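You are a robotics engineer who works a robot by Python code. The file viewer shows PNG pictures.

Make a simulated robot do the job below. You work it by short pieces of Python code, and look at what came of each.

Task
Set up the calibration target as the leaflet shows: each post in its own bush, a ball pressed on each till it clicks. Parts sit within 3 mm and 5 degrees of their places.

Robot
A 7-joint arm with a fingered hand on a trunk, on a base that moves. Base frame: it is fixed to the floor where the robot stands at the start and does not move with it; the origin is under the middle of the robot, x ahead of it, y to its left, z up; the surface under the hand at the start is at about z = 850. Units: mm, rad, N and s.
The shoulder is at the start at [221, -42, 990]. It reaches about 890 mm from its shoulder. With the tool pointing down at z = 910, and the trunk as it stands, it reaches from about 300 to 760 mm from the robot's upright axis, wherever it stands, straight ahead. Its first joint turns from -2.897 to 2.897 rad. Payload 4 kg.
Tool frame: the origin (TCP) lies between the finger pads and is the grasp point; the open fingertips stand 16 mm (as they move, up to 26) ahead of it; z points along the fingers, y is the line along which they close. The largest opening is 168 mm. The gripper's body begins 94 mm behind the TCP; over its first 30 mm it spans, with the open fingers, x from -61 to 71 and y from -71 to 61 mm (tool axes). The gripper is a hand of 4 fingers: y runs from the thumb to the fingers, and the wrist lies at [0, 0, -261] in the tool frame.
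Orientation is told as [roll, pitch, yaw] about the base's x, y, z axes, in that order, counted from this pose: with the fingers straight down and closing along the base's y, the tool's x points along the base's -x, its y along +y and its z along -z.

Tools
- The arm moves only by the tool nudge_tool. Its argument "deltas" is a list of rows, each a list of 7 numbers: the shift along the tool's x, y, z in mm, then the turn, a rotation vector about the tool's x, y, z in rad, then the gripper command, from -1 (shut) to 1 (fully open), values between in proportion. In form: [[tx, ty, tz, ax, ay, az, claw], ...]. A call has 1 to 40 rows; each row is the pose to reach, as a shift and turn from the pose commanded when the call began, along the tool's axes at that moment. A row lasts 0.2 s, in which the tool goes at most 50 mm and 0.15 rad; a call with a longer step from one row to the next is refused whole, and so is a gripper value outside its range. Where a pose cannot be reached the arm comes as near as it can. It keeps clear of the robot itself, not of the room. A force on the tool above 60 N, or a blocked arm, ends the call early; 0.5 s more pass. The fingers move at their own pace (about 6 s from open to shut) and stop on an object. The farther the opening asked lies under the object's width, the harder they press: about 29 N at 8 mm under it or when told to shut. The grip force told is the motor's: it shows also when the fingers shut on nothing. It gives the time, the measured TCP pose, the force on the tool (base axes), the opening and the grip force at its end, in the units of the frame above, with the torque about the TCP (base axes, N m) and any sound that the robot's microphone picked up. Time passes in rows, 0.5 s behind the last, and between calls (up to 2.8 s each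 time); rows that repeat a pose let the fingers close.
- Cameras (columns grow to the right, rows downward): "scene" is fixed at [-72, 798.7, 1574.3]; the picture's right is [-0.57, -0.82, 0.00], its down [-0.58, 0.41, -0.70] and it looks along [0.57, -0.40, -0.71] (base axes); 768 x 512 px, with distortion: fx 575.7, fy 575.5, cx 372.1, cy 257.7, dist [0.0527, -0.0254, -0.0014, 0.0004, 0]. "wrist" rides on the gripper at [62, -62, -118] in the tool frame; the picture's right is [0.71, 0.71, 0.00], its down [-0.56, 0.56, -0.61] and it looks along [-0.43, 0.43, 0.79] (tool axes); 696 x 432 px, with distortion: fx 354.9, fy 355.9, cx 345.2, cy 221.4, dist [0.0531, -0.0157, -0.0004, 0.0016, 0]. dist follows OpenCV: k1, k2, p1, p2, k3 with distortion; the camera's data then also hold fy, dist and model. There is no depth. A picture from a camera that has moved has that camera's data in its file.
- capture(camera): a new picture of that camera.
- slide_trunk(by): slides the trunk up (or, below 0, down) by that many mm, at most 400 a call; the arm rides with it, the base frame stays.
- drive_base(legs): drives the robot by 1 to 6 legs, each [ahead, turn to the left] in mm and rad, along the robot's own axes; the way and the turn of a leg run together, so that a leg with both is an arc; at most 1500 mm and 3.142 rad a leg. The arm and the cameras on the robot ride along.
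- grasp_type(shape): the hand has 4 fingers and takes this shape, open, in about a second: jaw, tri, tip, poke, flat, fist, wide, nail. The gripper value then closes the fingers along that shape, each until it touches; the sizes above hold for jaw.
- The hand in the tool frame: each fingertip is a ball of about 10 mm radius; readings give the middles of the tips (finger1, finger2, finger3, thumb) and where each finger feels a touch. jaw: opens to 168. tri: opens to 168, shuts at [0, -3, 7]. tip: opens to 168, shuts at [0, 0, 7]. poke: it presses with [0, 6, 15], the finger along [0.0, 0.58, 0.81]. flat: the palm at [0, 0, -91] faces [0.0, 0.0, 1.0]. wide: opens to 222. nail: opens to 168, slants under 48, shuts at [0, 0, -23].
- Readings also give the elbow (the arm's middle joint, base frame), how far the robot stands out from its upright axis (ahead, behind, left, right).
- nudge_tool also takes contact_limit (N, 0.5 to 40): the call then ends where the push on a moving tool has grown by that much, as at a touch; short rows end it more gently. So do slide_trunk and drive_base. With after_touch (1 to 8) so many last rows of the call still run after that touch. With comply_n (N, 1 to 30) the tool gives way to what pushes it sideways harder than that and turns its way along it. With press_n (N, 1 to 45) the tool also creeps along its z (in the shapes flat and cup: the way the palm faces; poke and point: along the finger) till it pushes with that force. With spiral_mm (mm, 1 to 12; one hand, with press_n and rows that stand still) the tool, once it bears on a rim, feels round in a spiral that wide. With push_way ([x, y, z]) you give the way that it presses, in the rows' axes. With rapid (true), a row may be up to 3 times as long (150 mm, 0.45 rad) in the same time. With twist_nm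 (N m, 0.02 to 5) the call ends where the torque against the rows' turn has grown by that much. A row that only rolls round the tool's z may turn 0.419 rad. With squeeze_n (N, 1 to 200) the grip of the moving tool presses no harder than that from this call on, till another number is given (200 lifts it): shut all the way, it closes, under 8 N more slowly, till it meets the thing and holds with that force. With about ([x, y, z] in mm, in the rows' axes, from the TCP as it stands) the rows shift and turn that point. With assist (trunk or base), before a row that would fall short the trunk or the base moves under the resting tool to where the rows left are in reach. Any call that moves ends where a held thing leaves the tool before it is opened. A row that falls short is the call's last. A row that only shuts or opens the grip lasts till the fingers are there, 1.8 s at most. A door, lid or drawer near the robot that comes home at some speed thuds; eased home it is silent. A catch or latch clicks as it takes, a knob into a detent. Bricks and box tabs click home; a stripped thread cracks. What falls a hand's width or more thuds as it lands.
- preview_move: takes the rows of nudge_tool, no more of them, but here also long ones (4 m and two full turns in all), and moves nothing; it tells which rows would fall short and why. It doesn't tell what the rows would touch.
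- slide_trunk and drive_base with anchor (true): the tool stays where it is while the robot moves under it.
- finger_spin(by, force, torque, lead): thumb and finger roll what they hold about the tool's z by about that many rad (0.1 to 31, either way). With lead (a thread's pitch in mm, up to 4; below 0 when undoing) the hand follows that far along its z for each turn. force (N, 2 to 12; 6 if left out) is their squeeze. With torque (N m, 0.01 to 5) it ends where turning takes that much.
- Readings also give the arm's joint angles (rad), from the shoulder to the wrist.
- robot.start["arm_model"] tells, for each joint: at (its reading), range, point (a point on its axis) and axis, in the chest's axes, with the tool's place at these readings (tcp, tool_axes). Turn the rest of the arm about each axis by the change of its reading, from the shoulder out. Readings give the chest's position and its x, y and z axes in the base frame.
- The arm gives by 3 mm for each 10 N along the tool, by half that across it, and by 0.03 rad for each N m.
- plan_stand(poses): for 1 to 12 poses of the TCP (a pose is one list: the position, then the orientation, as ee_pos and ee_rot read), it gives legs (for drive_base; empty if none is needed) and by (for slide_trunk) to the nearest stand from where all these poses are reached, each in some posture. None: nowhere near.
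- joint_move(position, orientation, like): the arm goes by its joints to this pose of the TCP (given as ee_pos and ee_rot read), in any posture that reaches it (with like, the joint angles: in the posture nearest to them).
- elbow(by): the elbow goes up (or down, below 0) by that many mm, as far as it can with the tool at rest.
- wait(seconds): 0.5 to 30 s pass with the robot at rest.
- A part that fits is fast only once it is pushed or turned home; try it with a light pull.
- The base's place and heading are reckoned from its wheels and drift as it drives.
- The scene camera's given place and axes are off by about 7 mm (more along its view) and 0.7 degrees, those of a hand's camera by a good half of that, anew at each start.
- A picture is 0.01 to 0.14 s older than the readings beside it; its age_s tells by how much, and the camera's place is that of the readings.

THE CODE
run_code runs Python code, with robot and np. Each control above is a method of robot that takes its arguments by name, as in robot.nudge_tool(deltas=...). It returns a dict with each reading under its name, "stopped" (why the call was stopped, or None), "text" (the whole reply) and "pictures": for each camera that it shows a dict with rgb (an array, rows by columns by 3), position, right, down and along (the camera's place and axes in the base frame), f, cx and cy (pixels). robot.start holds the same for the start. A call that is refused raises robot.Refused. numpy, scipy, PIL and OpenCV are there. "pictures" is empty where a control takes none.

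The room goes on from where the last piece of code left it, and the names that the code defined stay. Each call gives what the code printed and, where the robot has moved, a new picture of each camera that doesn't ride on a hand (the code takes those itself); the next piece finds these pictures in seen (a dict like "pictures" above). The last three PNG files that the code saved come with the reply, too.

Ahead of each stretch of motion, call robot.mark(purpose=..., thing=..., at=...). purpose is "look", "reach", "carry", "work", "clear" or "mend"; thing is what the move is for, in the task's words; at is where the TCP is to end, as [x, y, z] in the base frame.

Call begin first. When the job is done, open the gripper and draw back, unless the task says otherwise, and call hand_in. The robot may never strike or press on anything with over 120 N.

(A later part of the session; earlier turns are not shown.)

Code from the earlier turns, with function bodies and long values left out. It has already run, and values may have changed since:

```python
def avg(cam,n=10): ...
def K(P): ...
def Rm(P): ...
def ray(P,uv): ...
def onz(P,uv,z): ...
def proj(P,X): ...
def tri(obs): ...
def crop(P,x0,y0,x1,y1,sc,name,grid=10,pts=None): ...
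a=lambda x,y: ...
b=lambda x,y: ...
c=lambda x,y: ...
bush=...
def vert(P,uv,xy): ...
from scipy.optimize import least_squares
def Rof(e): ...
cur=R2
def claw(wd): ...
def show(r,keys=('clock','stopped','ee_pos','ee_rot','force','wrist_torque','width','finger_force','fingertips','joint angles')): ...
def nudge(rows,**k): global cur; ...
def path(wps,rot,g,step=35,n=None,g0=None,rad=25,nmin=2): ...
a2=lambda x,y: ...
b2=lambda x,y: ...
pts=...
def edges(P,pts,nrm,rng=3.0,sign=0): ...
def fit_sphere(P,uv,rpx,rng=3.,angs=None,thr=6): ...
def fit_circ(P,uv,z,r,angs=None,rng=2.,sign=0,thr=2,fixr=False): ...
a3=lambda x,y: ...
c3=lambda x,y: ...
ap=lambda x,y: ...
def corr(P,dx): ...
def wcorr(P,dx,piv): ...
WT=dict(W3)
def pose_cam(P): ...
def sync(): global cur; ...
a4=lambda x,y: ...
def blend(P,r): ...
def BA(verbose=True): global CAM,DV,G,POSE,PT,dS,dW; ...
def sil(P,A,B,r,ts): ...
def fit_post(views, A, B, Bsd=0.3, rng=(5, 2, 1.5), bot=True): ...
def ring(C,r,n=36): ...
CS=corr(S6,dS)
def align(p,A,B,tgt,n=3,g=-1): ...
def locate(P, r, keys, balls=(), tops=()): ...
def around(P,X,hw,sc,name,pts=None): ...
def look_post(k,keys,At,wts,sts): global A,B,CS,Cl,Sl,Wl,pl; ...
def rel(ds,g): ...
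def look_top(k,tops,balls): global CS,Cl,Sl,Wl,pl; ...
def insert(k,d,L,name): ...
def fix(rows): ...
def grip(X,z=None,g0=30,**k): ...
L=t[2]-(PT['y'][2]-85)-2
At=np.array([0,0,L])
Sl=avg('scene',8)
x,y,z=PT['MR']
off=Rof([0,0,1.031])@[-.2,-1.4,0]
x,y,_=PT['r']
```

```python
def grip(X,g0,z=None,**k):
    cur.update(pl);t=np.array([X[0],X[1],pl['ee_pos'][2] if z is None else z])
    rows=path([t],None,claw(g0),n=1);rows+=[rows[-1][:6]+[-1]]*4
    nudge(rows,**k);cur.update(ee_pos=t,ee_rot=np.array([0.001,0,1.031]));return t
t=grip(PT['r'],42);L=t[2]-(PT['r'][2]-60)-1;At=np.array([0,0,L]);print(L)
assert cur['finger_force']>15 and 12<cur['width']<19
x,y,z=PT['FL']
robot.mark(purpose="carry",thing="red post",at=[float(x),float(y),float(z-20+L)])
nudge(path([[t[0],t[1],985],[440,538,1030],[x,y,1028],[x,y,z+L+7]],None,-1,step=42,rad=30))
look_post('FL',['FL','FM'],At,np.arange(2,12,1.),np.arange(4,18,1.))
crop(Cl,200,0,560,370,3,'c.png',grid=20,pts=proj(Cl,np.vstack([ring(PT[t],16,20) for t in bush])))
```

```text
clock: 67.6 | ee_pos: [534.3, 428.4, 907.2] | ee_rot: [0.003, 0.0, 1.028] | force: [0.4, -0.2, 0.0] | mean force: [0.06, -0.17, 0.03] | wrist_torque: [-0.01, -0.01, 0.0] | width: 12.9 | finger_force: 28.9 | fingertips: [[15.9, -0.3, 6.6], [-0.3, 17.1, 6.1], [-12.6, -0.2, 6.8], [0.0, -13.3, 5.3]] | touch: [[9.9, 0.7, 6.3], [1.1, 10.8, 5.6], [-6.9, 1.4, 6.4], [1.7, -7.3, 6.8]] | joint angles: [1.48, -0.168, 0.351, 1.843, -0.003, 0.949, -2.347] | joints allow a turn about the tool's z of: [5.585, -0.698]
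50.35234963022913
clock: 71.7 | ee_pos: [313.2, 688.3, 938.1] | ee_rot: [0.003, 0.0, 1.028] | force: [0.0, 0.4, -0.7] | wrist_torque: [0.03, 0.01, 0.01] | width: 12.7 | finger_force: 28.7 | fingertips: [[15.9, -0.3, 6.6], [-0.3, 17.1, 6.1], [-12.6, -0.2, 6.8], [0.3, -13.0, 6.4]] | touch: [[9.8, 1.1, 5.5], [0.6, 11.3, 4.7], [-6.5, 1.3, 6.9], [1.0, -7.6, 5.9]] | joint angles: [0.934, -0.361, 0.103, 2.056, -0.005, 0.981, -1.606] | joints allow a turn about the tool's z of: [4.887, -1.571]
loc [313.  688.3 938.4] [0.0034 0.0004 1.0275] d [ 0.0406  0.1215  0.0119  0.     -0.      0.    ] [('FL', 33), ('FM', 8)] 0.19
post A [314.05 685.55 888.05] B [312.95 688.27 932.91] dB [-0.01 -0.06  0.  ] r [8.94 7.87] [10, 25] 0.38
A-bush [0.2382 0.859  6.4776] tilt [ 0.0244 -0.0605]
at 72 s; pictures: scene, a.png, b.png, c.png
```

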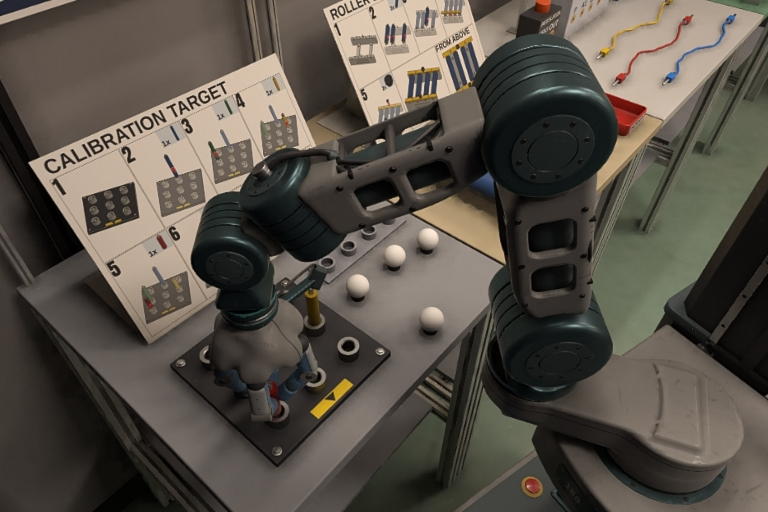

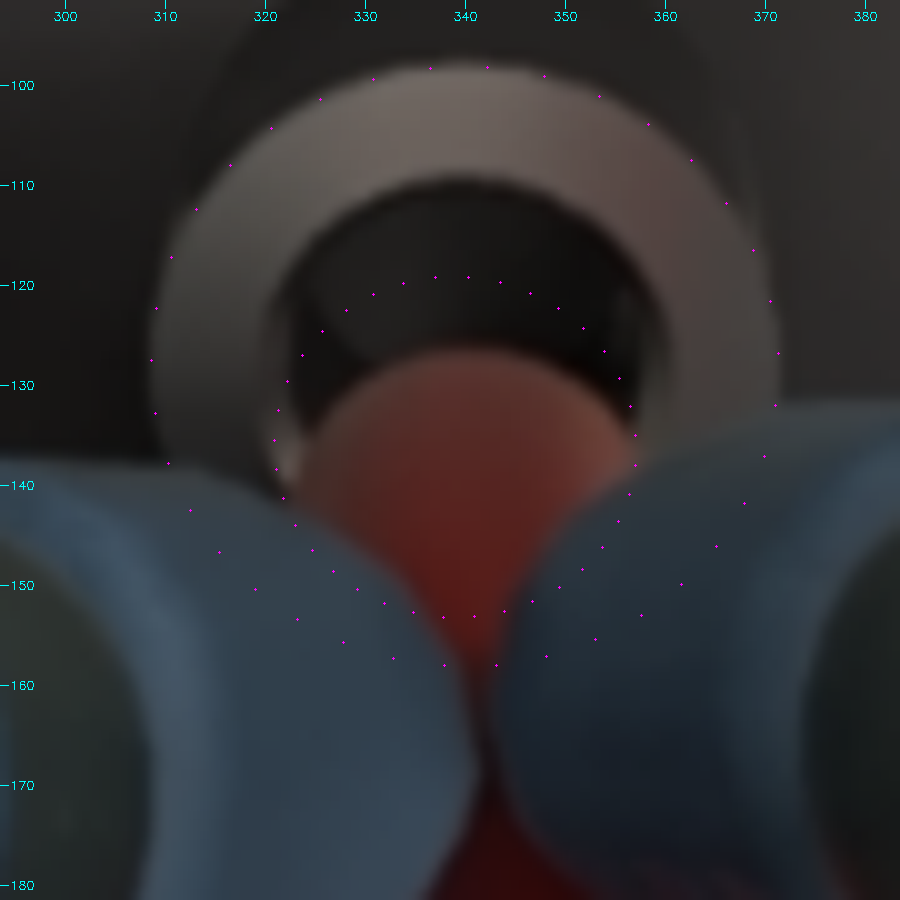

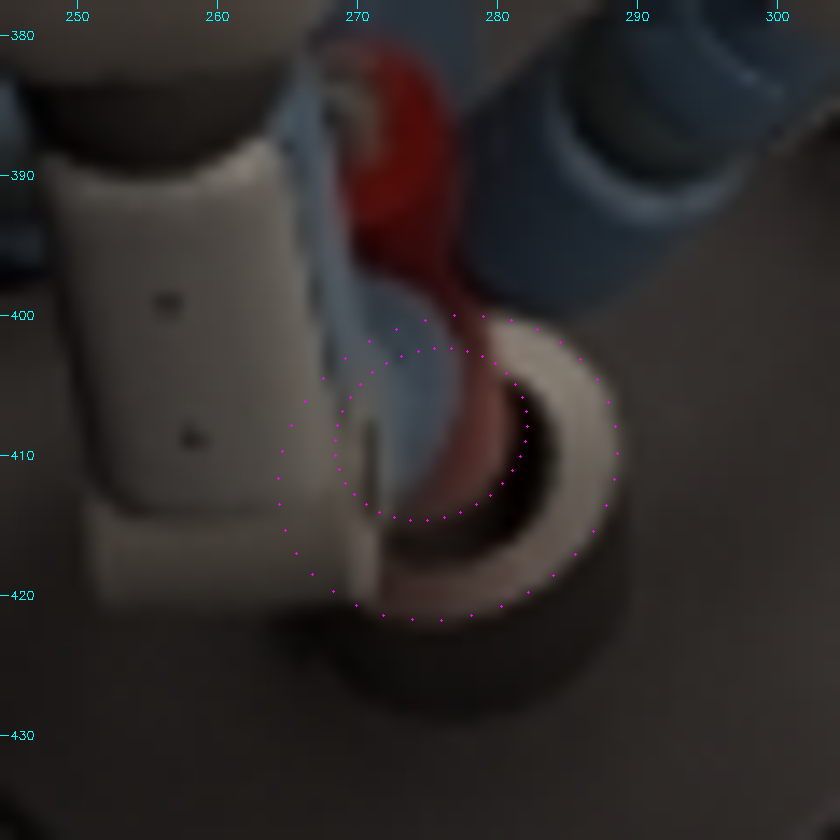

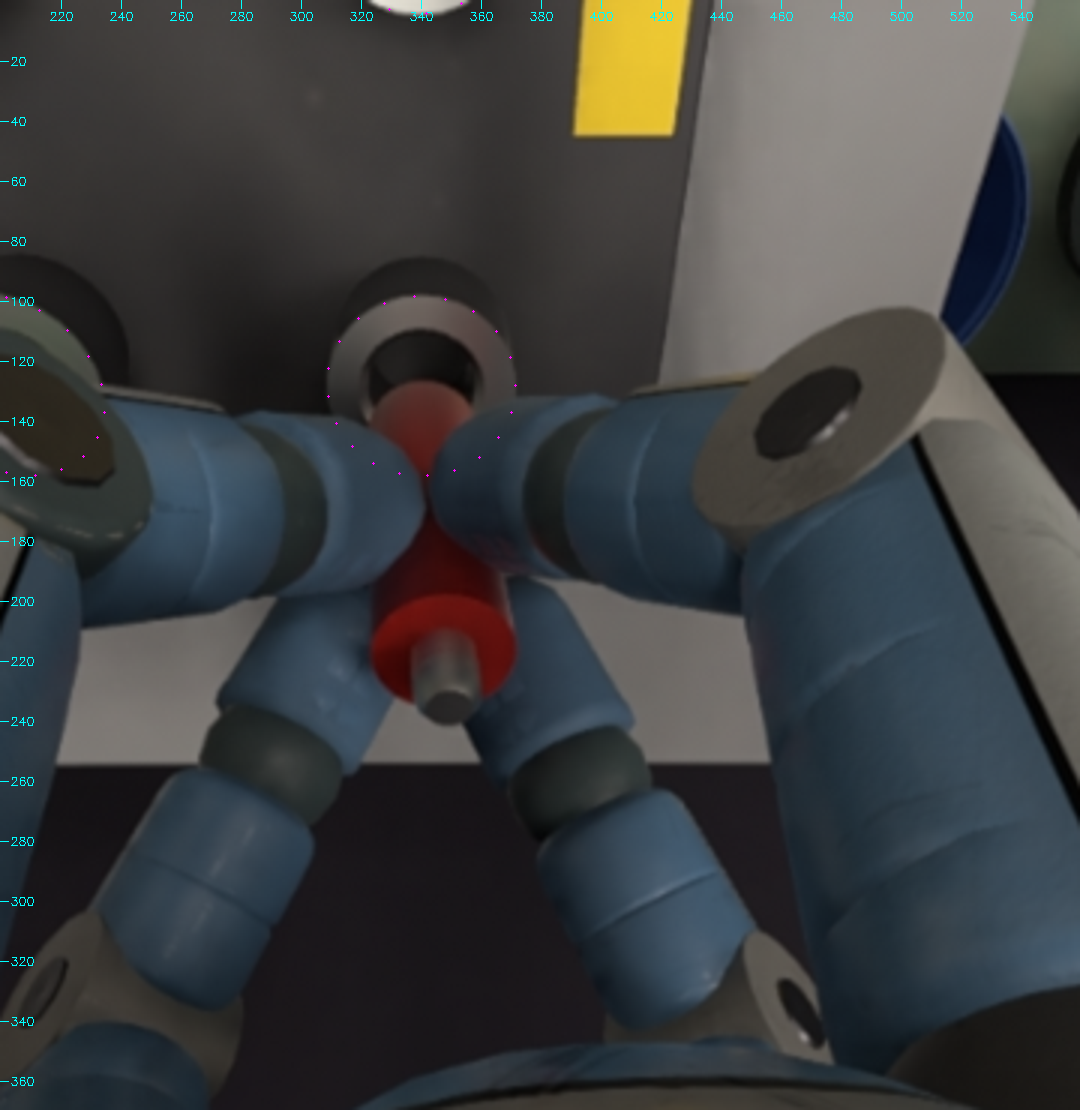

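```python
R=Rof(pl['ee_rot'])
u,r_,n,e=fit_circ(Cl,a4(443,650),888+60,9,rng=3,angs=[(125,415)]);Bt=onz(Cl,u,948);print(u,r_,n,e,Bt)
u,r_,n,e=fit_circ(Cl,(340,143),890,9,rng=3,angs=[(-155,-25)],fixr=True);A2=onz(Cl,u,890);print(u,r_,n,e,A2)
A=np.array([A2[0],A2[1],888.]);At=R.T@(A-pl['ee_pos']);Btt=R.T@(Bt-pl['ee_pos']);print(At,Btt)
nudge(align(pl,A,Bt,PT['FL']+[0,0,3]))
look_post('FL',['FL','FM'],At,np.arange(2,12,1.),np.arange(4,18,1.))
R=Rof(pl['ee_rot']);A=pl['ee_pos']+R@At;Bt=pl['ee_pos']+R@Btt;print(A-PT['FL'],Bt-PT['FL'])
pts=np.vstack([ring(A+[0,0,2],9),ring(Bt,9),ring(PT['FL'],16)]);around(Cl,A,45,10,'a.png',pts);around(CS,A,30,14,'b.png',pts)
```

```text
[347.3768 217.6058] 9.023559010689794 60 0.07691955209846046 [309.4364 689.2341 948.    ]
[340.5604 143.7738] 9.0 25 0.02661567741340498 [312.6225 688.0808 890.    ]
[ 0.3672  0.0131 50.4074] [ 1.0502  3.5425 -9.5806]
goal [316.8 684.  934.9] [0.0587 0.0114 1.0278]
clock: 72.9 | ee_pos: [317.2, 683.5, 936.1] | ee_rot: [0.056, 0.013, 1.028] | force: [0.2, 0.3, -0.8] | wrist_torque: [0.0, 0.02, 0.01] | width: 12.9 | finger_force: 28.8 | fingertips: [[15.9, -0.3, 6.6], [-0.3, 17.1, 6.1], [-12.6, -0.2, 6.8], [0.3, -13.0, 6.4]] | touch: [[9.9, 0.7, 5.8], [0.7, 11.0, 5.2], [-6.2, 0.6, 6.7], [0.7, -6.9, 6.6]] | joint angles: [0.967, -0.328, 0.124, 2.042, -0.101, 0.991, -1.593] | joints allow a turn about the tool's z of: [4.887, -1.571]
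loc [317.5 683.2 936.5] [0.0554 0.013  1.0282] d [ 0.2686 -0.2379 -0.2469 -0.     -0.      0.    ] [('FL', 26), ('FM', 17)] 0.2
Traceback (most recent call last):
  File "code32", line 7, in <module>
    look_post('FL',['FL','FM'],At,np.arange(2,12,1.),np.arange(4,18,1.))
    ~~~~~~~~~^^^^^^^^^^^^^^^^^^^^^^^^^^^^^^^^^^^^^^^^^^^^^^^^^^^^^^^^^^^
  File "code18", line 32, in look_post
    A,B=fit_post([(Cl,wts),(CS,sts)],pl['ee_pos']+R@At,pl['ee_pos']+R@[0,0,5.5]);print('A-bush',A-PT[k],'tilt',(A-B)[:2]/(B-A)[2])
        ~~~~~~~~^^^^^^^^^^^^^^^^^^^^^^^^^^^^^^^^^^^^^^^^^^^^^^^^^^^^^^^^^^^^^^^^
  File "code17", line 74, in fit_post
    s=least_squares(f,np.r_[A[:2],B[:2],[9]*len(data)],loss='cauchy');A[:2]=s.x[:2];B[:2]=s.x[2:4]
  File "code17", line 72, in f
    n=np.cross(Rr,ax);n/=np.linalg.norm(n,axis=1)[:,None];res.append((np.abs(n@(A_-P['position']))-x[4+i])/.5);res.append([(x[4+i]-9)/.2])
ValueError: incompatible dimensions for cross product
(dimension must be 2 or 3)
at 73 s; pictures: scene
```

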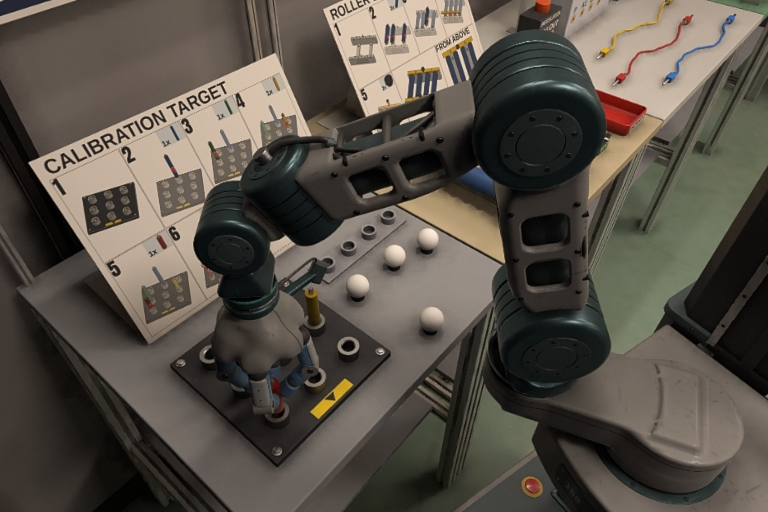

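```python
R=Rof(pl['ee_rot']);A=pl['ee_pos']+R@At;Bt=pl['ee_pos']+R@Btt;print(A-PT['FL'],Bt-PT['FL'])
pts=np.vstack([ring(A+[0,0,2],9),ring(Bt,9),ring(PT['FL'],16)]);around(Cl,(A+Bt)/2,85,6,'a.png',pts);around(CS,A,30,14,'b.png',pts)
```

```text
[ 0.725  -0.9012  4.6438] [ 0.5996 -0.7114 64.739 ]
at 73 s; pictures: a.png, b.png
```

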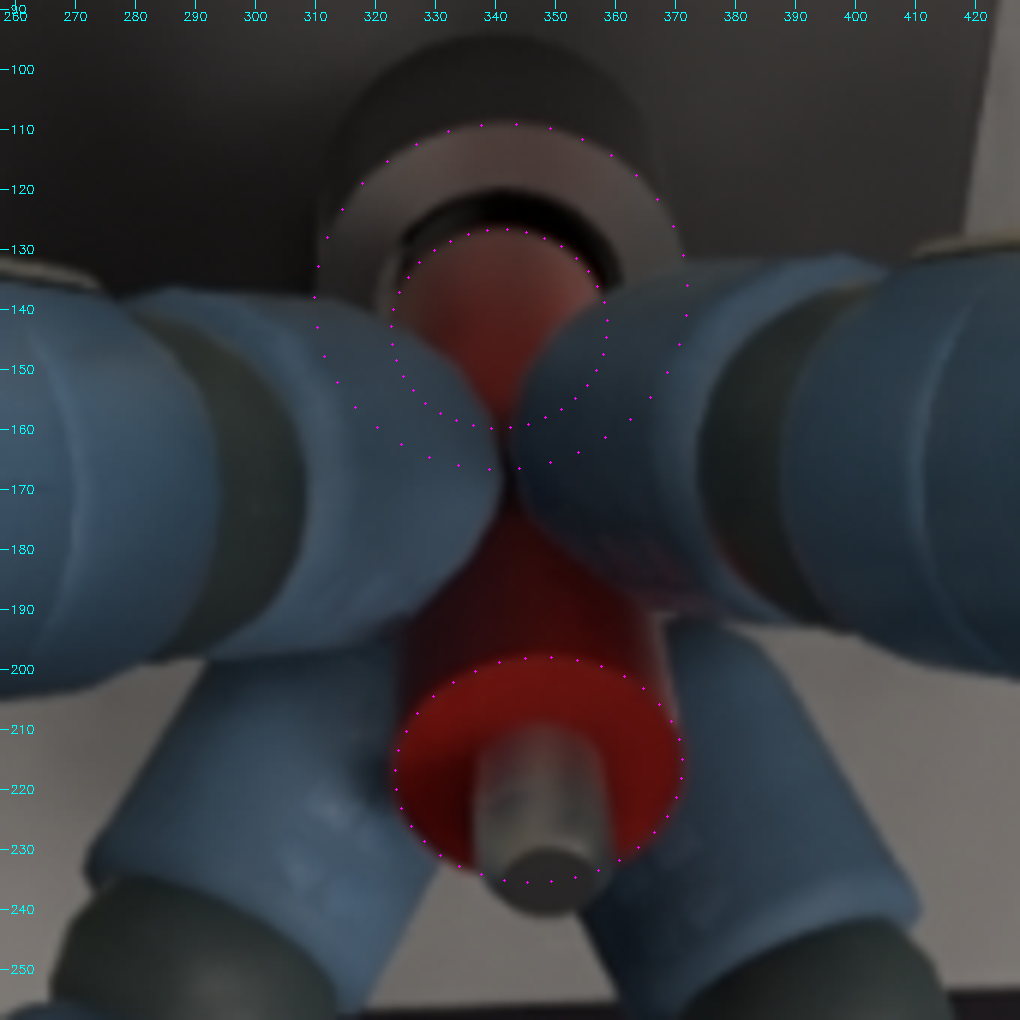

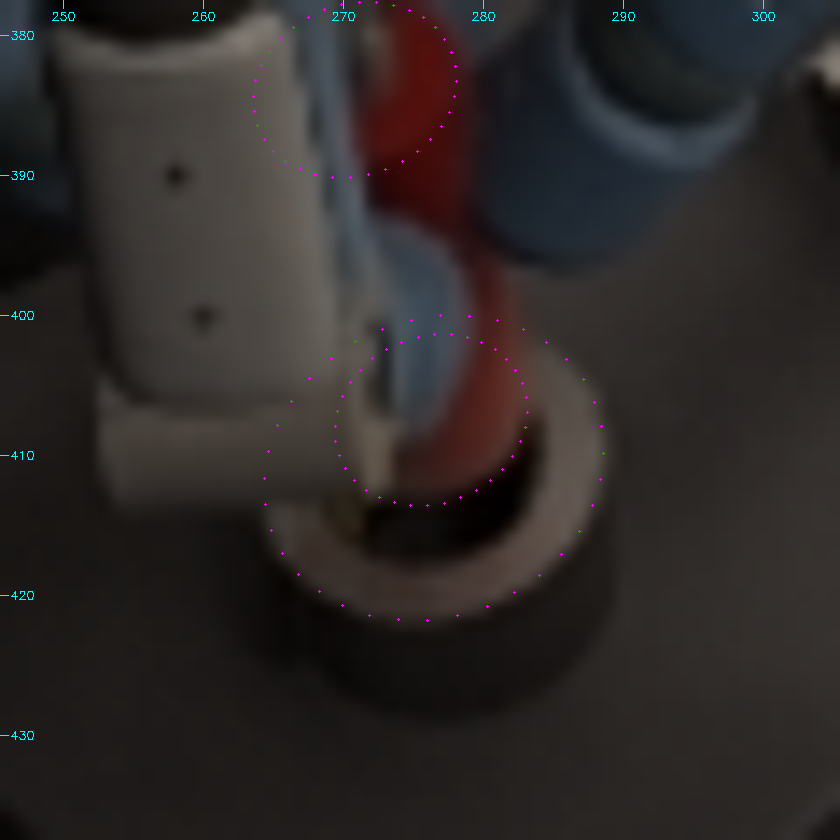

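```python
insert('FL',[-.8,1.0],L,'red post')
r=dict(cur);Wl=avg('wrist',6);pl,Cl=locate(Wl,r,['FL','FM'])
crop(Cl,200,0,560,370,3,'c.png',grid=20,pts=proj(Cl,np.vstack([ring(PT[t],16,20) for t in bush]+[ring(PT['FL']+[0,0,40],9)])))
```

```text
clock: 76.1 | ee_pos: [317.4, 684.3, 910.9] | ee_rot: [0.056, 0.013, 1.028] | force: [-1.1, -0.8, 2.8] | wrist_torque: [0.01, -0.02, -0.01] | width: 12.6 | finger_force: 28.6 | fingertips: [[15.9, -0.3, 6.6], [-0.3, 17.1, 6.1], [-12.6, -0.2, 6.8], [0.3, -13.0, 6.4]] | touch: [[10.4, 0.8, 6.4], [1.4, 10.1, 4.6], [-7.2, 1.0, 7.8], [1.3, -7.0, 5.8]] | joint angles: [0.965, -0.33, 0.175, 2.079, -0.089, 0.904, -1.604] | joints allow a turn about the tool's z of: [4.887, -1.571] | stopped in row 14: the force on the tool changed by as much as was asked; the commanded pose now lies on the row's line, as far along as the tool got
depth 21.02962029372395
loc [317.  684.4 911.3] [0.0565 0.0124 1.0281] d [-0.2349 -0.4198 -0.0895 -0.      0.     -0.    ] [('FM', 20)] 0.11
at 76 s; pictures: scene, c.png
```

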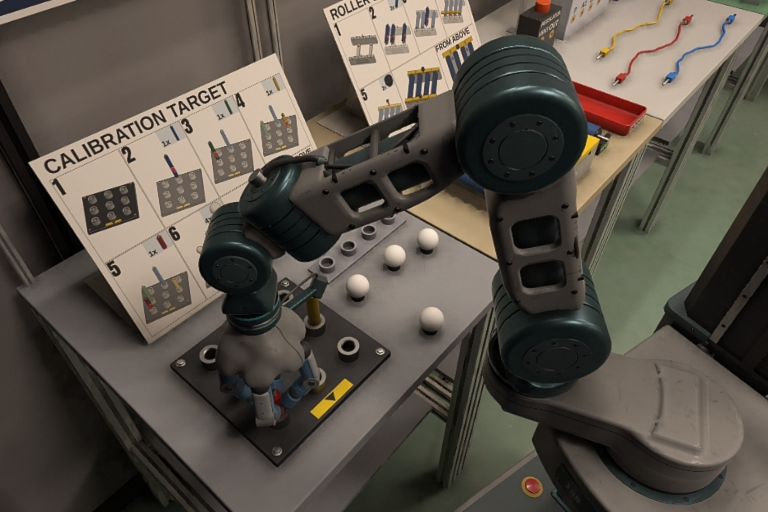

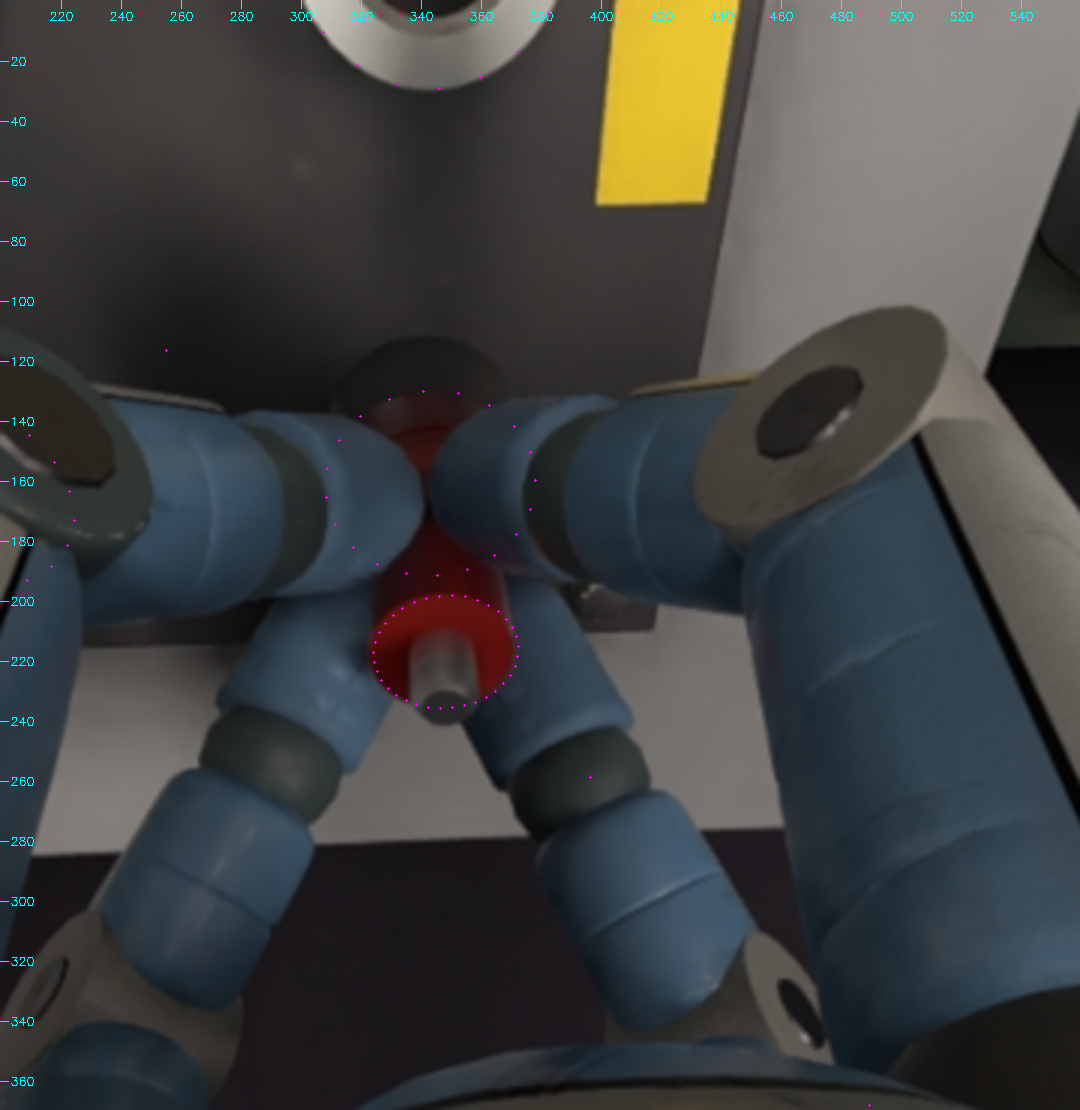

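```python
robot.mark(purpose="clear",thing="red post",at=[314,685,1010])
nudge([[0,0,0,0,0,0,claw(40)]])
assert cur['finger_force']<2
cur.update(ee_pos=np.array([317.2,684.4,911]),ee_rot=np.array([.056,.012,1.031]))
x,y,z=PT['b4']
robot.mark(purpose="reach",thing="ball",at=[float(x),float(y),885])
rows=path([[314,685,1018],[x,y,975],[x,y,886]],[0,0,1.031],claw(58),step=42,rad=32)
pv=robot.preview_move(deltas=rows)['text'];print(pv);assert 'every row' in pv
nudge(rows)
def ball_cam(P,X,rng=(9,3,2)):
    # centre of a ball (r=19) from the parts of its outline that are white inside and darker outside
    X=np.array(X,float);th=np.radians(np.arange(0,360,3))
    d=X-P['position'];D0=np.linalg.norm(d);d/=D0;al=np.arcsin(19/D0);al0=al
    for rg in rng:
        e1=np.cross(P['down'],d);e1/=np.linalg.norm(e1);e2=np.cross(d,e1)
        D=np.cos(al)*d+np.sin(al)*(np.outer(np.cos(th),e1)+np.outer(np.sin(th),e2))
        pts=proj(P,P['position']+300*D);c0=proj(P,P['position']+300*d)[0];n=pts-c0;n/=np.linalg.norm(n,axis=1)[:,None]
        E,st=edges(P,pts,n,rg,-1);q=(E+3*n).round().astype(int);col=P['rgb'][q[:,1],q[:,0]].astype(int)
        ok=(st>4)&~((col[:,2]-col[:,0]>4)&(n[:,1]<.3));E=E[ok];Rr=np.array([ray(P,e) for e in E])
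        def f(x):
            dd=d+x[0]*e1+x[1]*e2;dd/=np.linalg.norm(dd);return np.r_[(np.arccos(Rr@dd)-x[2])*P['f'],(x[2]-al0)*P['f']*.3]
        s=least_squares(f,[0,0,al],loss='cauchy',f_scale=rg/6,x_scale=.01)
        d=d+s.x[0]*e1+s.x[1]*e2;d/=np.linalg.norm(d);al=s.x[2]
    return d,19/np.sin(al),E,np.median(np.abs(s.fun))
def look_ball(k):
    global Wl,Sl,pl,Cl,CS,XB
    r=dict(cur);Wl=avg('wrist',8);Sl=avg('scene',8);CS=corr(Sl,dS);Pb=blend(Wl,r);pl=pose_cam(Pb);Cl=corr(Pb,dW)
    d,D,E,e=ball_cam(Cl,PT[k]);X1=Cl['position']+d*D;XB=Cl['position']+d*(PT[k][2]-Cl['position'][2])/d[2]
    print('pose',pl['ee_pos'].round(1),pl['ee_rot'],'ball by size',(X1-pl['ee_pos']).round(1),'by height',(XB-pl['ee_pos']).round(1),'model',(PT[k]-pl['ee_pos']).round(1),len(E),round(e,2))
    XB=(X1+XB)/2
    crop(Cl,200,40,480,320,4,'a.png',grid=20,pts=E);around(CS,PT[k],60,9,'b.png')
look_ball('b4')
```

```text
clock: 77.3 | ee_pos: [318.8, 683.5, 910.2] | ee_rot: [0.056, 0.013, 1.028] | force: [-0.4, -1.1, -0.2] | mean force: [-0.24, 0.15, 0.9] | wrist_torque: [0.02, -0.02, -0.03] | width: 42.2 | finger_force: 0.0 | fingertips: [[30.7, -0.4, 5.5], [0.1, 30.5, 5.8], [-29.4, -0.5, 6.2], [-0.2, -29.2, 6.6]] | joint angles: [0.967, -0.33, 0.176, 2.079, -0.089, 0.902, -1.606] | joints allow a turn about the tool's z of: [4.887, -1.571]
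every row is in reach
fingertips at the last pose, as now bent (base frame): [[305.0, 388.0, 880.0], [295.0, 430.0, 880.0], [336.0, 439.0, 880.0], [346.0, 399.0, 880.0]]
clock: 81.0 | ee_pos: [321.3, 414.3, 887.5] | ee_rot: [0.001, 0.001, 1.028] | force: [0.2, -0.1, 0.3] | wrist_torque: [0.0, -0.03, 0.01] | width: 59.8 | finger_force: 0.1 | fingertips: [[38.8, 0.1, 5.5], [-0.3, 37.6, 6.7], [-37.9, -1.2, 6.0], [0.3, -38.2, 5.6]] | joint angles: [1.871, -1.045, -0.15, 2.557, 0.0, 0.738, -1.864] | joints allow a turn about the tool's z of: [4.887, -1.047]
pose [321.2 415.  887.8] [0.0004 0.0018 1.0286] ball by size [  0.7  -0.1 -11.4] by height [  0.7  -0.1 -11.3] model [ -0.3  -0.  -11.3] 120 0.1
at 81 s; pictures: scene, a.png, b.png
```

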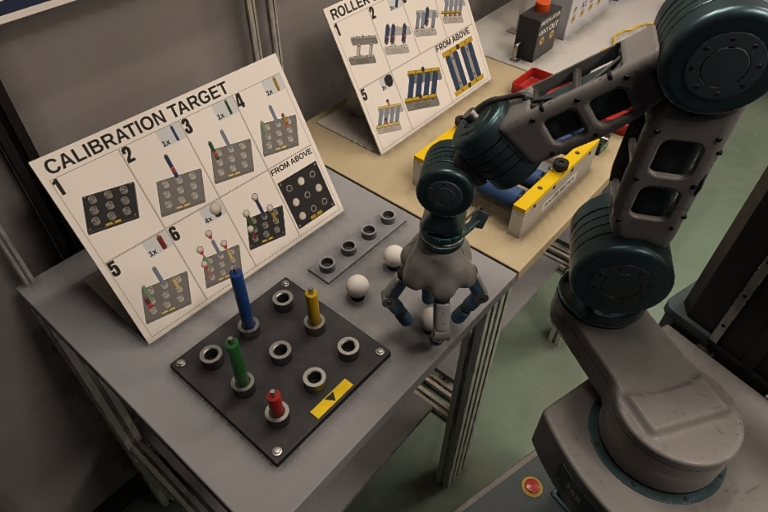

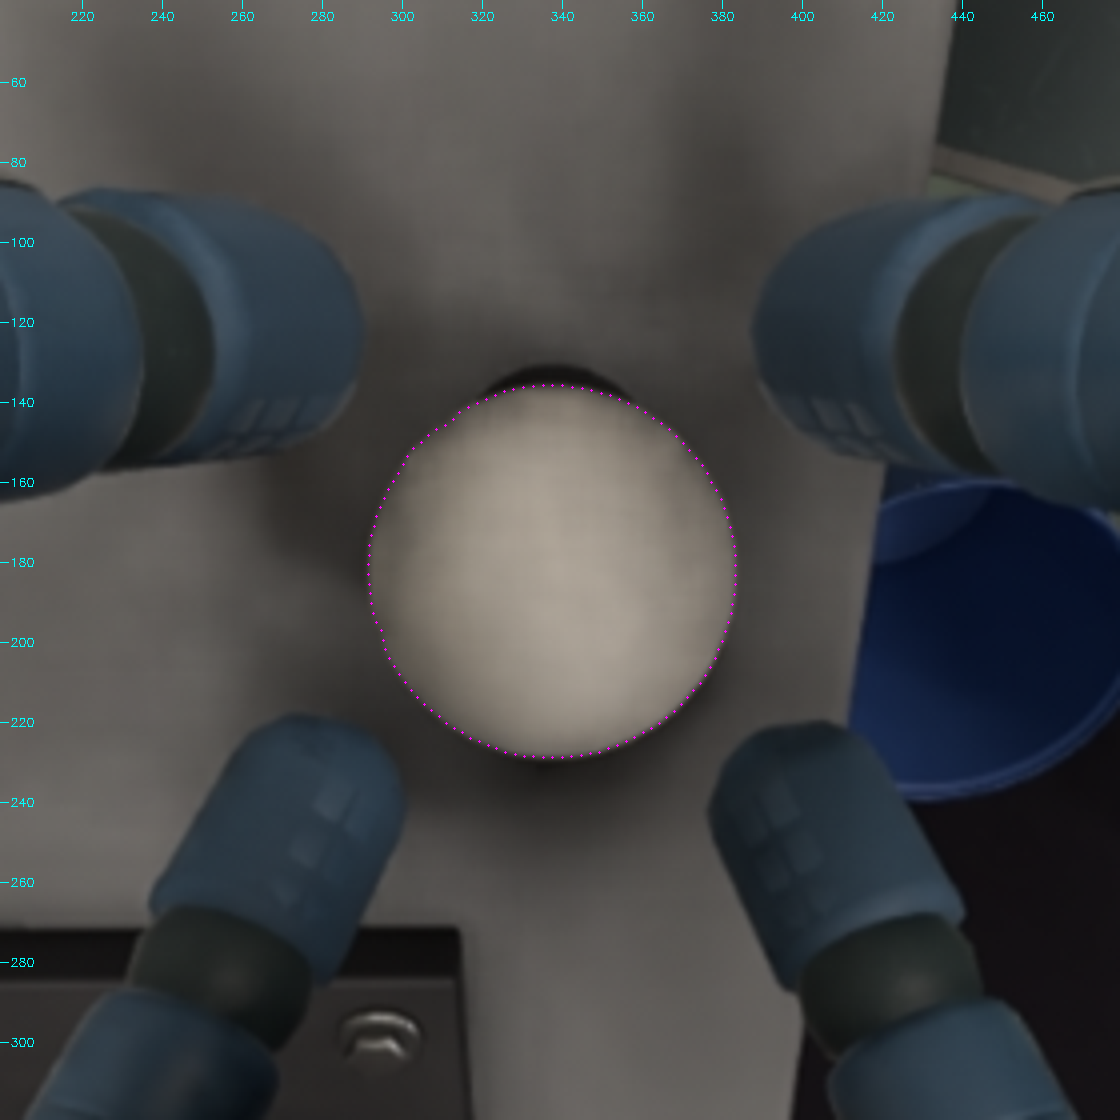

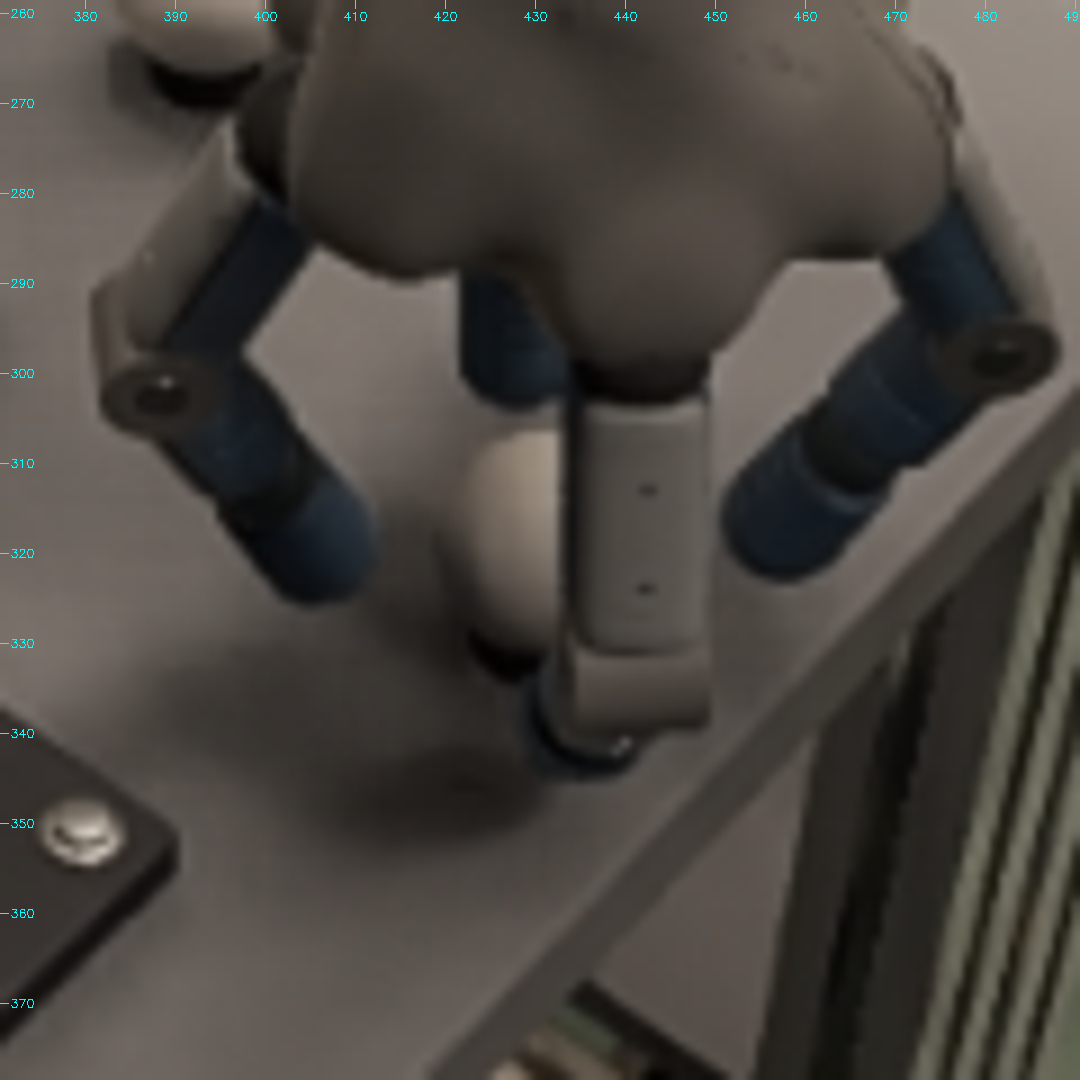

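```python
SP=avg('scene',8)
Wb0=Wl
def held_ball(P,name='a.png',guess=(0,0,8)):
    T=corr(WT,dW);T['rgb']=P['rgb']
    d,D,E,e=ball_cam(T,guess);X=T['position']+d*D
    # collar's lower rim
    C=X+[0,0,HC];th=np.radians(np.arange(-45-40,-45+41,3));pts=proj(T,C+RC*np.c_[np.cos(th),np.sin(th),0*th]);n=pts-proj(T,C)[0];n/=np.linalg.norm(n,axis=1)[:,None]
    E2,st=edges(T,pts,n,4,1);q=(E2+2*n).round().astype(int);col=P['rgb'][q[:,1],q[:,0]].astype(int)
    out=np.array([np.arccos(ray(T,e_)@d) for e_ in E2])>np.arcsin(19/D)+1.2/355
    E2=E2[(st>2)&out&(col[:,2]-col[:,0]<5)];tilt=None
    if len(E2)>4:
        Y=np.array([onz(T,e_,C[2])[:2] for e_ in E2]);s=least_squares(lambda x:np.linalg.norm(Y-x,axis=1)-RC,C[:2],loss='cauchy',f_scale=.2);tilt=(s.x-X[:2])
    print('ball in tool',X.round(2),len(E),round(e,2),'collar off',tilt,len(E2))
    T['rgb']=np.clip((P['rgb']/255.)**.7*300,0,255).astype(np.uint8)
    crop(T,260,105,420,250,7,name,grid=20,pts=np.vstack([E,E2]));return X,tilt
HC=24.5
for v,k in (('S','b3'),('S','b4'),('W3','b3'),('W4','b3'),('W2','b3')):
    P=CAM[v];u=proj(P,PT[k]-[0,0,HC])[0];u2,r_,n,e=fit_circ(P,u,PT[k][2]-HC,12,angs=[(20,160)] if v=='S' else [(-175,-30)],sign=1);print(v,k,r_,(onz(P,u2,PT[k][2]-HC)-PT[k]).round(1),n,e)
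RC=12
held_ball(Wb0,'b.png',(0,0,11))
t=grip(XB,58,z=XB[2]+7.8,squeeze_n=7)
Wb1=avg('wrist',8);held_ball(Wb1)
```

```text
S b3 10.924567289241029 [ -1.9   1.2 -24.5] 26 0.10438684302213908
S b4 11.300013504070414 [ -1.    1.1 -24.5] 27 0.056604708225613365
W3 b3 11.33121460513812 [  0.6  -1.  -24.5] 27 0.08143732383073043
W4 b3 11.18203149986376 [  1.1  -1.6 -24.5] 26 0.009019848092860272
W2 b3 11.288939175832827 [ -0.4  -1.2 -24.5] 27 0.11938096040999291
ball in tool [-0.3  -0.62 11.39] 120 0.09 collar off [ 0.1675 -0.2766] 27
clock: 83.3 | ee_pos: [320.8, 414.1, 882.1] | ee_rot: [0.001, 0.003, 1.028] | force: [-0.3, 0.0, 0.2] | mean force: [-0.29, -0.07, -0.41] | wrist_torque: [0.02, 0.02, -0.02] | width: 37.6 | finger_force: 7.4 | fingertips: [[26.9, 0.1, 7.0], [-0.5, 27.4, 6.4], [-26.3, 0.0, 5.5], [0.3, -24.8, 5.3]] | touch: [[18.7, 0.8, 5.2], [-0.6, 18.9, 4.0], [-18.1, -1.3, 5.1], [1.4, -17.6, 3.8]] | joint angles: [1.869, -1.04, -0.136, 2.562, 0.002, 0.717, -1.868] | joints allow a turn about the tool's z of: [4.887, -1.047]
ball in tool [0.07 0.33 5.93] 86 0.1 collar off [ 0.3192 -0.4001] 27
at 83 s; pictures: scene, b.png, a.png
```

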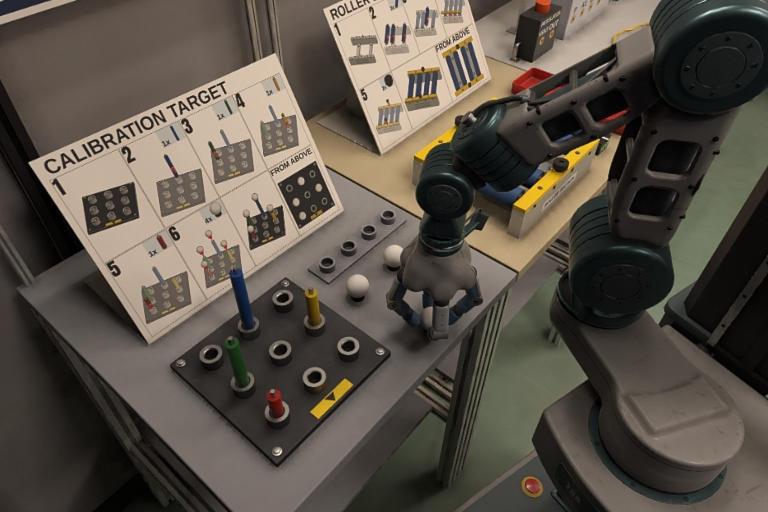

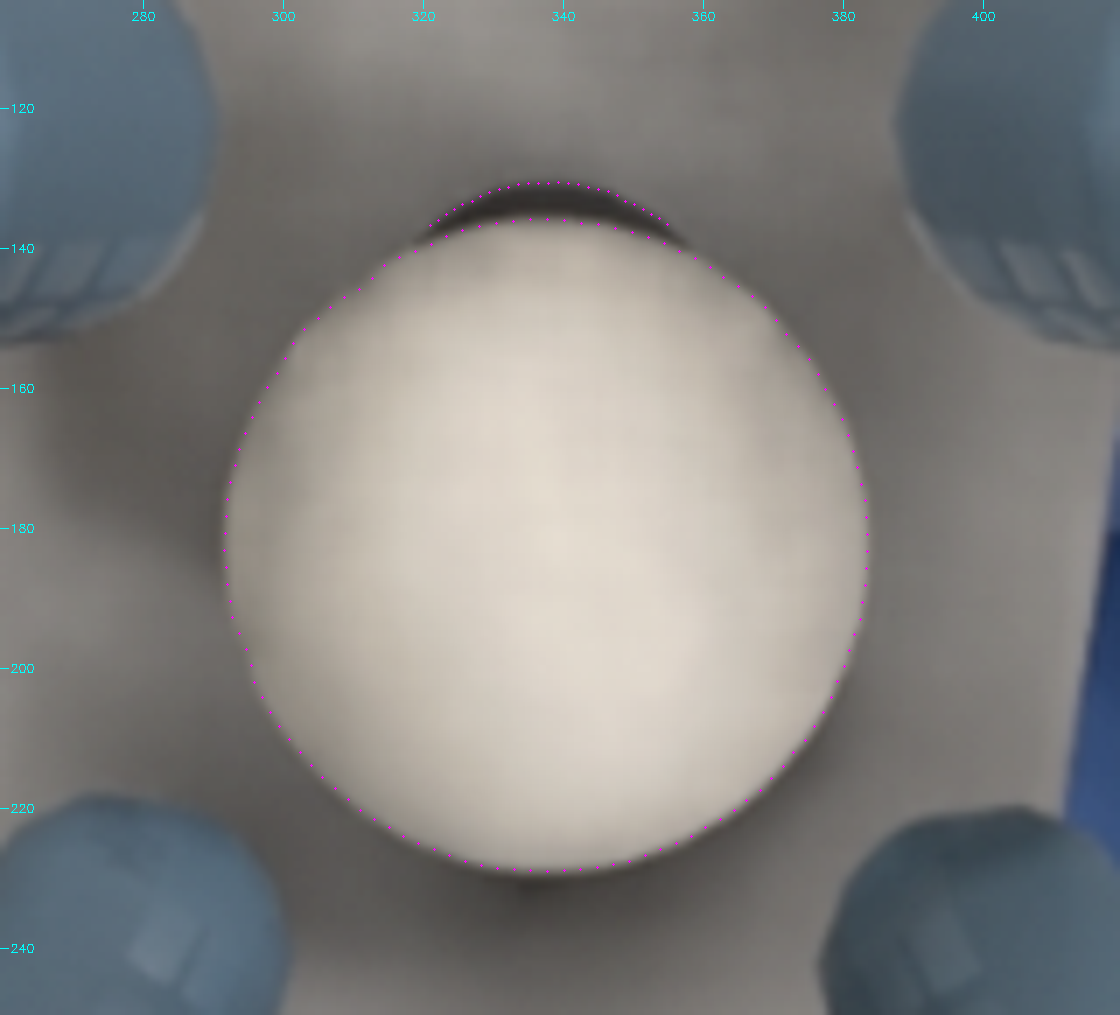

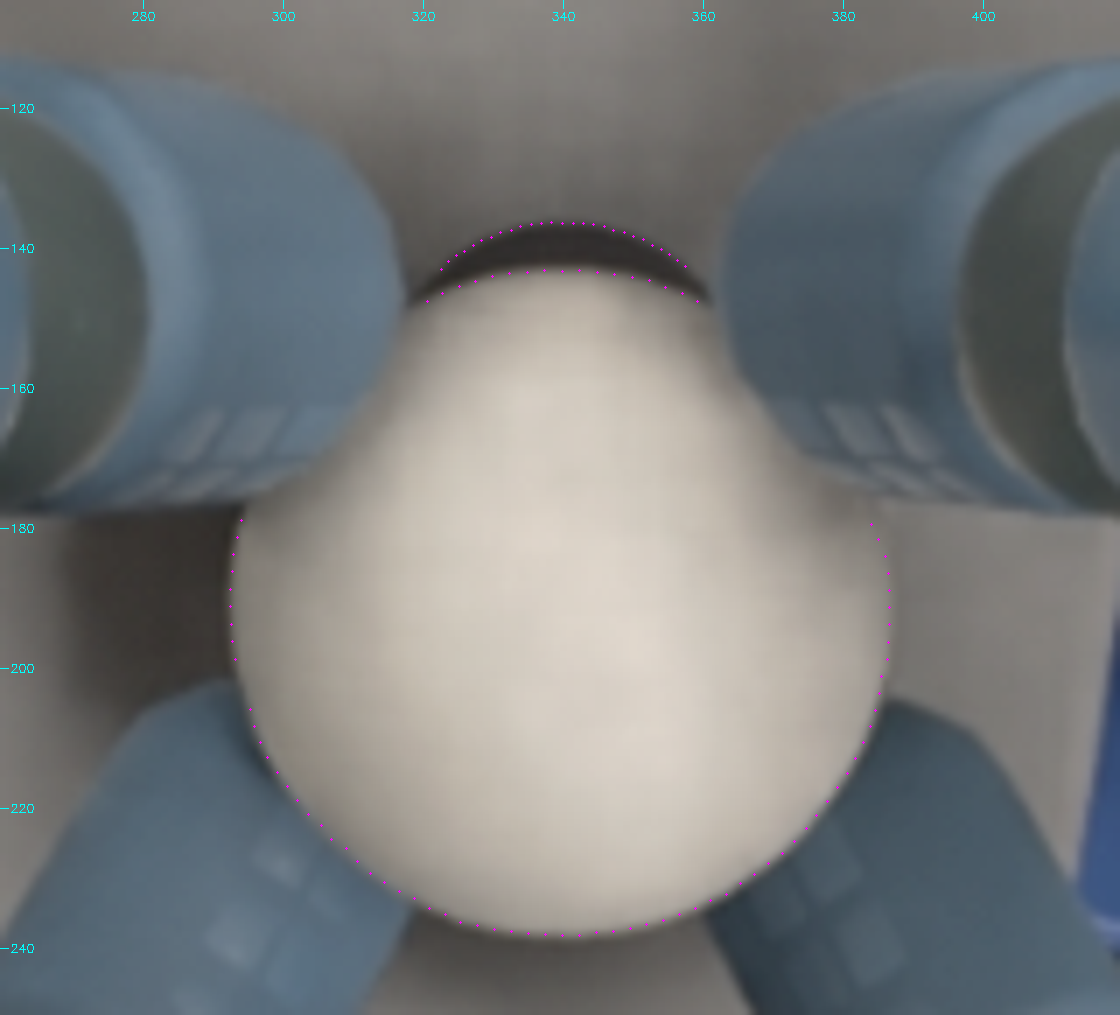

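```python
HC,RC=27.,11.3
held_ball(Wb0,'b.png',(0,0,11));Xb,tl=held_ball(Wb1)
CP=corr(SP,dS);TOP={}
for k,bk,Lk in (('r','FL',60),('y','MR',85),('g','ML',110),('b','BM',135)):
    TOP[k]=PT[bk]+[0,0,Lk-20];u=proj(CP,TOP[k])[0];u2,r_,n,e=fit_circ(CP,u,TOP[k][2],9,rng=1.5,fixr=True);print(k,(onz(CP,u2,TOP[k][2])-TOP[k]).round(1),n,round(e,2))
u=a4(416,748);print('stud top',vert(CAM['W5'],u,onz(CAM['W5'],(338.5,229.7),PT['b'][2])[:2])-PT['b'])
crop(CP,210,255,340,435,7,'c.png',pts=proj(CP,np.vstack([ring(TOP[k],9,16) for k in TOP])))
def look_fit(k,bk,keys):
    global Wl,Sl,pl,Cl,CS,Xb,tl,dxy,gap
    r=dict(cur);Wl=avg('wrist',8);Sl=avg('scene',8);CS=corr(Sl,dS);pl,Cl=locate(Wl,r,keys);R=Rof(pl['ee_rot'])
    Xb,tl=held_ball(Wl,'b.png');M=pl['ee_pos']+R@(Xb+np.r_[tl if tl is not None else [0,0],HC])
    u,r_,n,e=fit_circ(Cl,proj(Cl,TOP[k])[0],TOP[k][2],9,rng=2.5,angs=[(-175,-5)],fixr=True,thr=1);Xt=onz(Cl,u,TOP[k][2])
    dxy=(Xt-M)[:2];gap=M[2]-TOP[k][2];print('post top vs model',(Xt-TOP[k]).round(2),n,round(e,2),'shift',dxy.round(2),'gap',round(gap,1))
    Q=dict(Cl);Q['rgb']=np.clip((Cl['rgb']/255.)**.7*300,0,255).astype(np.uint8)
    pts=np.vstack([ring(Xt,9),ring(PT[bk],16),ring(M,RC)]);around(Q,TOP[k],60,8,'a.png',pts);around(CS,M,40,12,'d.png',pts)
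cur.update(ee_pos=np.array([321.6,414.7,882.3]),ee_rot=np.array([0.001,.001,1.031]))
x,y,z=TOP['r']
robot.mark(purpose="carry",thing="ball for the red post",at=[float(x),float(y),float(z+33)])
rows=path([[321.6,414.7,960],[310,600,1025],[x,y,1022],[x,y,z+33+16]],None,-1,step=40,rad=30)
nudge([[0,0,0,0,0,0,-1]]+rows,squeeze_n=200)
look_fit('r','FL',['FL','FM'])
```

```text
ball in tool [-0.3  -0.62 11.39] 120 0.09 collar off [-0.0844 -0.0609] 27
ball in tool [0.07 0.33 5.93] 86 0.1 collar off [ 0.0441 -0.1741] 27
r [ 0.2 -0.1  0. ] 72 0.14
y [-0.1  0.3  0. ] 65 0.15
g [ 0.1 -0.1  0. ] 67 0.14
b [-0.3 -0.2  0. ] 63 0.17
stud top [-0.0838  0.8581  9.9352]
clock: 86.9 | ee_pos: [313.7, 682.4, 969.7] | ee_rot: [0.001, 0.003, 1.028] | force: [1.4, 0.4, 0.0] | wrist_torque: [0.01, -0.01, 0.0] | width: 37.6 | finger_force: 29.0 | fingertips: [[25.0, -0.5, 4.7], [-0.4, 24.8, 5.4], [-24.3, 0.1, 6.2], [0.2, -24.0, 5.1]] | touch: [[18.9, -0.1, 4.2], [-0.1, 19.3, 4.0], [-17.9, 0.0, 5.0], [-0.2, -18.3, 3.7]] | joint angles: [1.461, -1.073, 0.248, 1.751, 0.0, 1.147, -1.426] | joints allow a turn about the tool's z of: [4.538, -1.571]
loc [313.4 682.9 970.2] [-0.0004  0.0032  1.0279] d [-0.6722  0.3181  0.2083  0.      0.0001  0.    ] [('FL', 45), ('FM', 12)] 0.21
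ball in tool [0.14 0.24 4.85] 74 0.11 collar off [-0.1355 -0.121 ] 23
post top vs model [ 0.16 -0.09  0.  ] 28 0.13 shift [0.7  1.75] gap 16.8
at 87 s; pictures: scene, b.png, a.png, d.png
```

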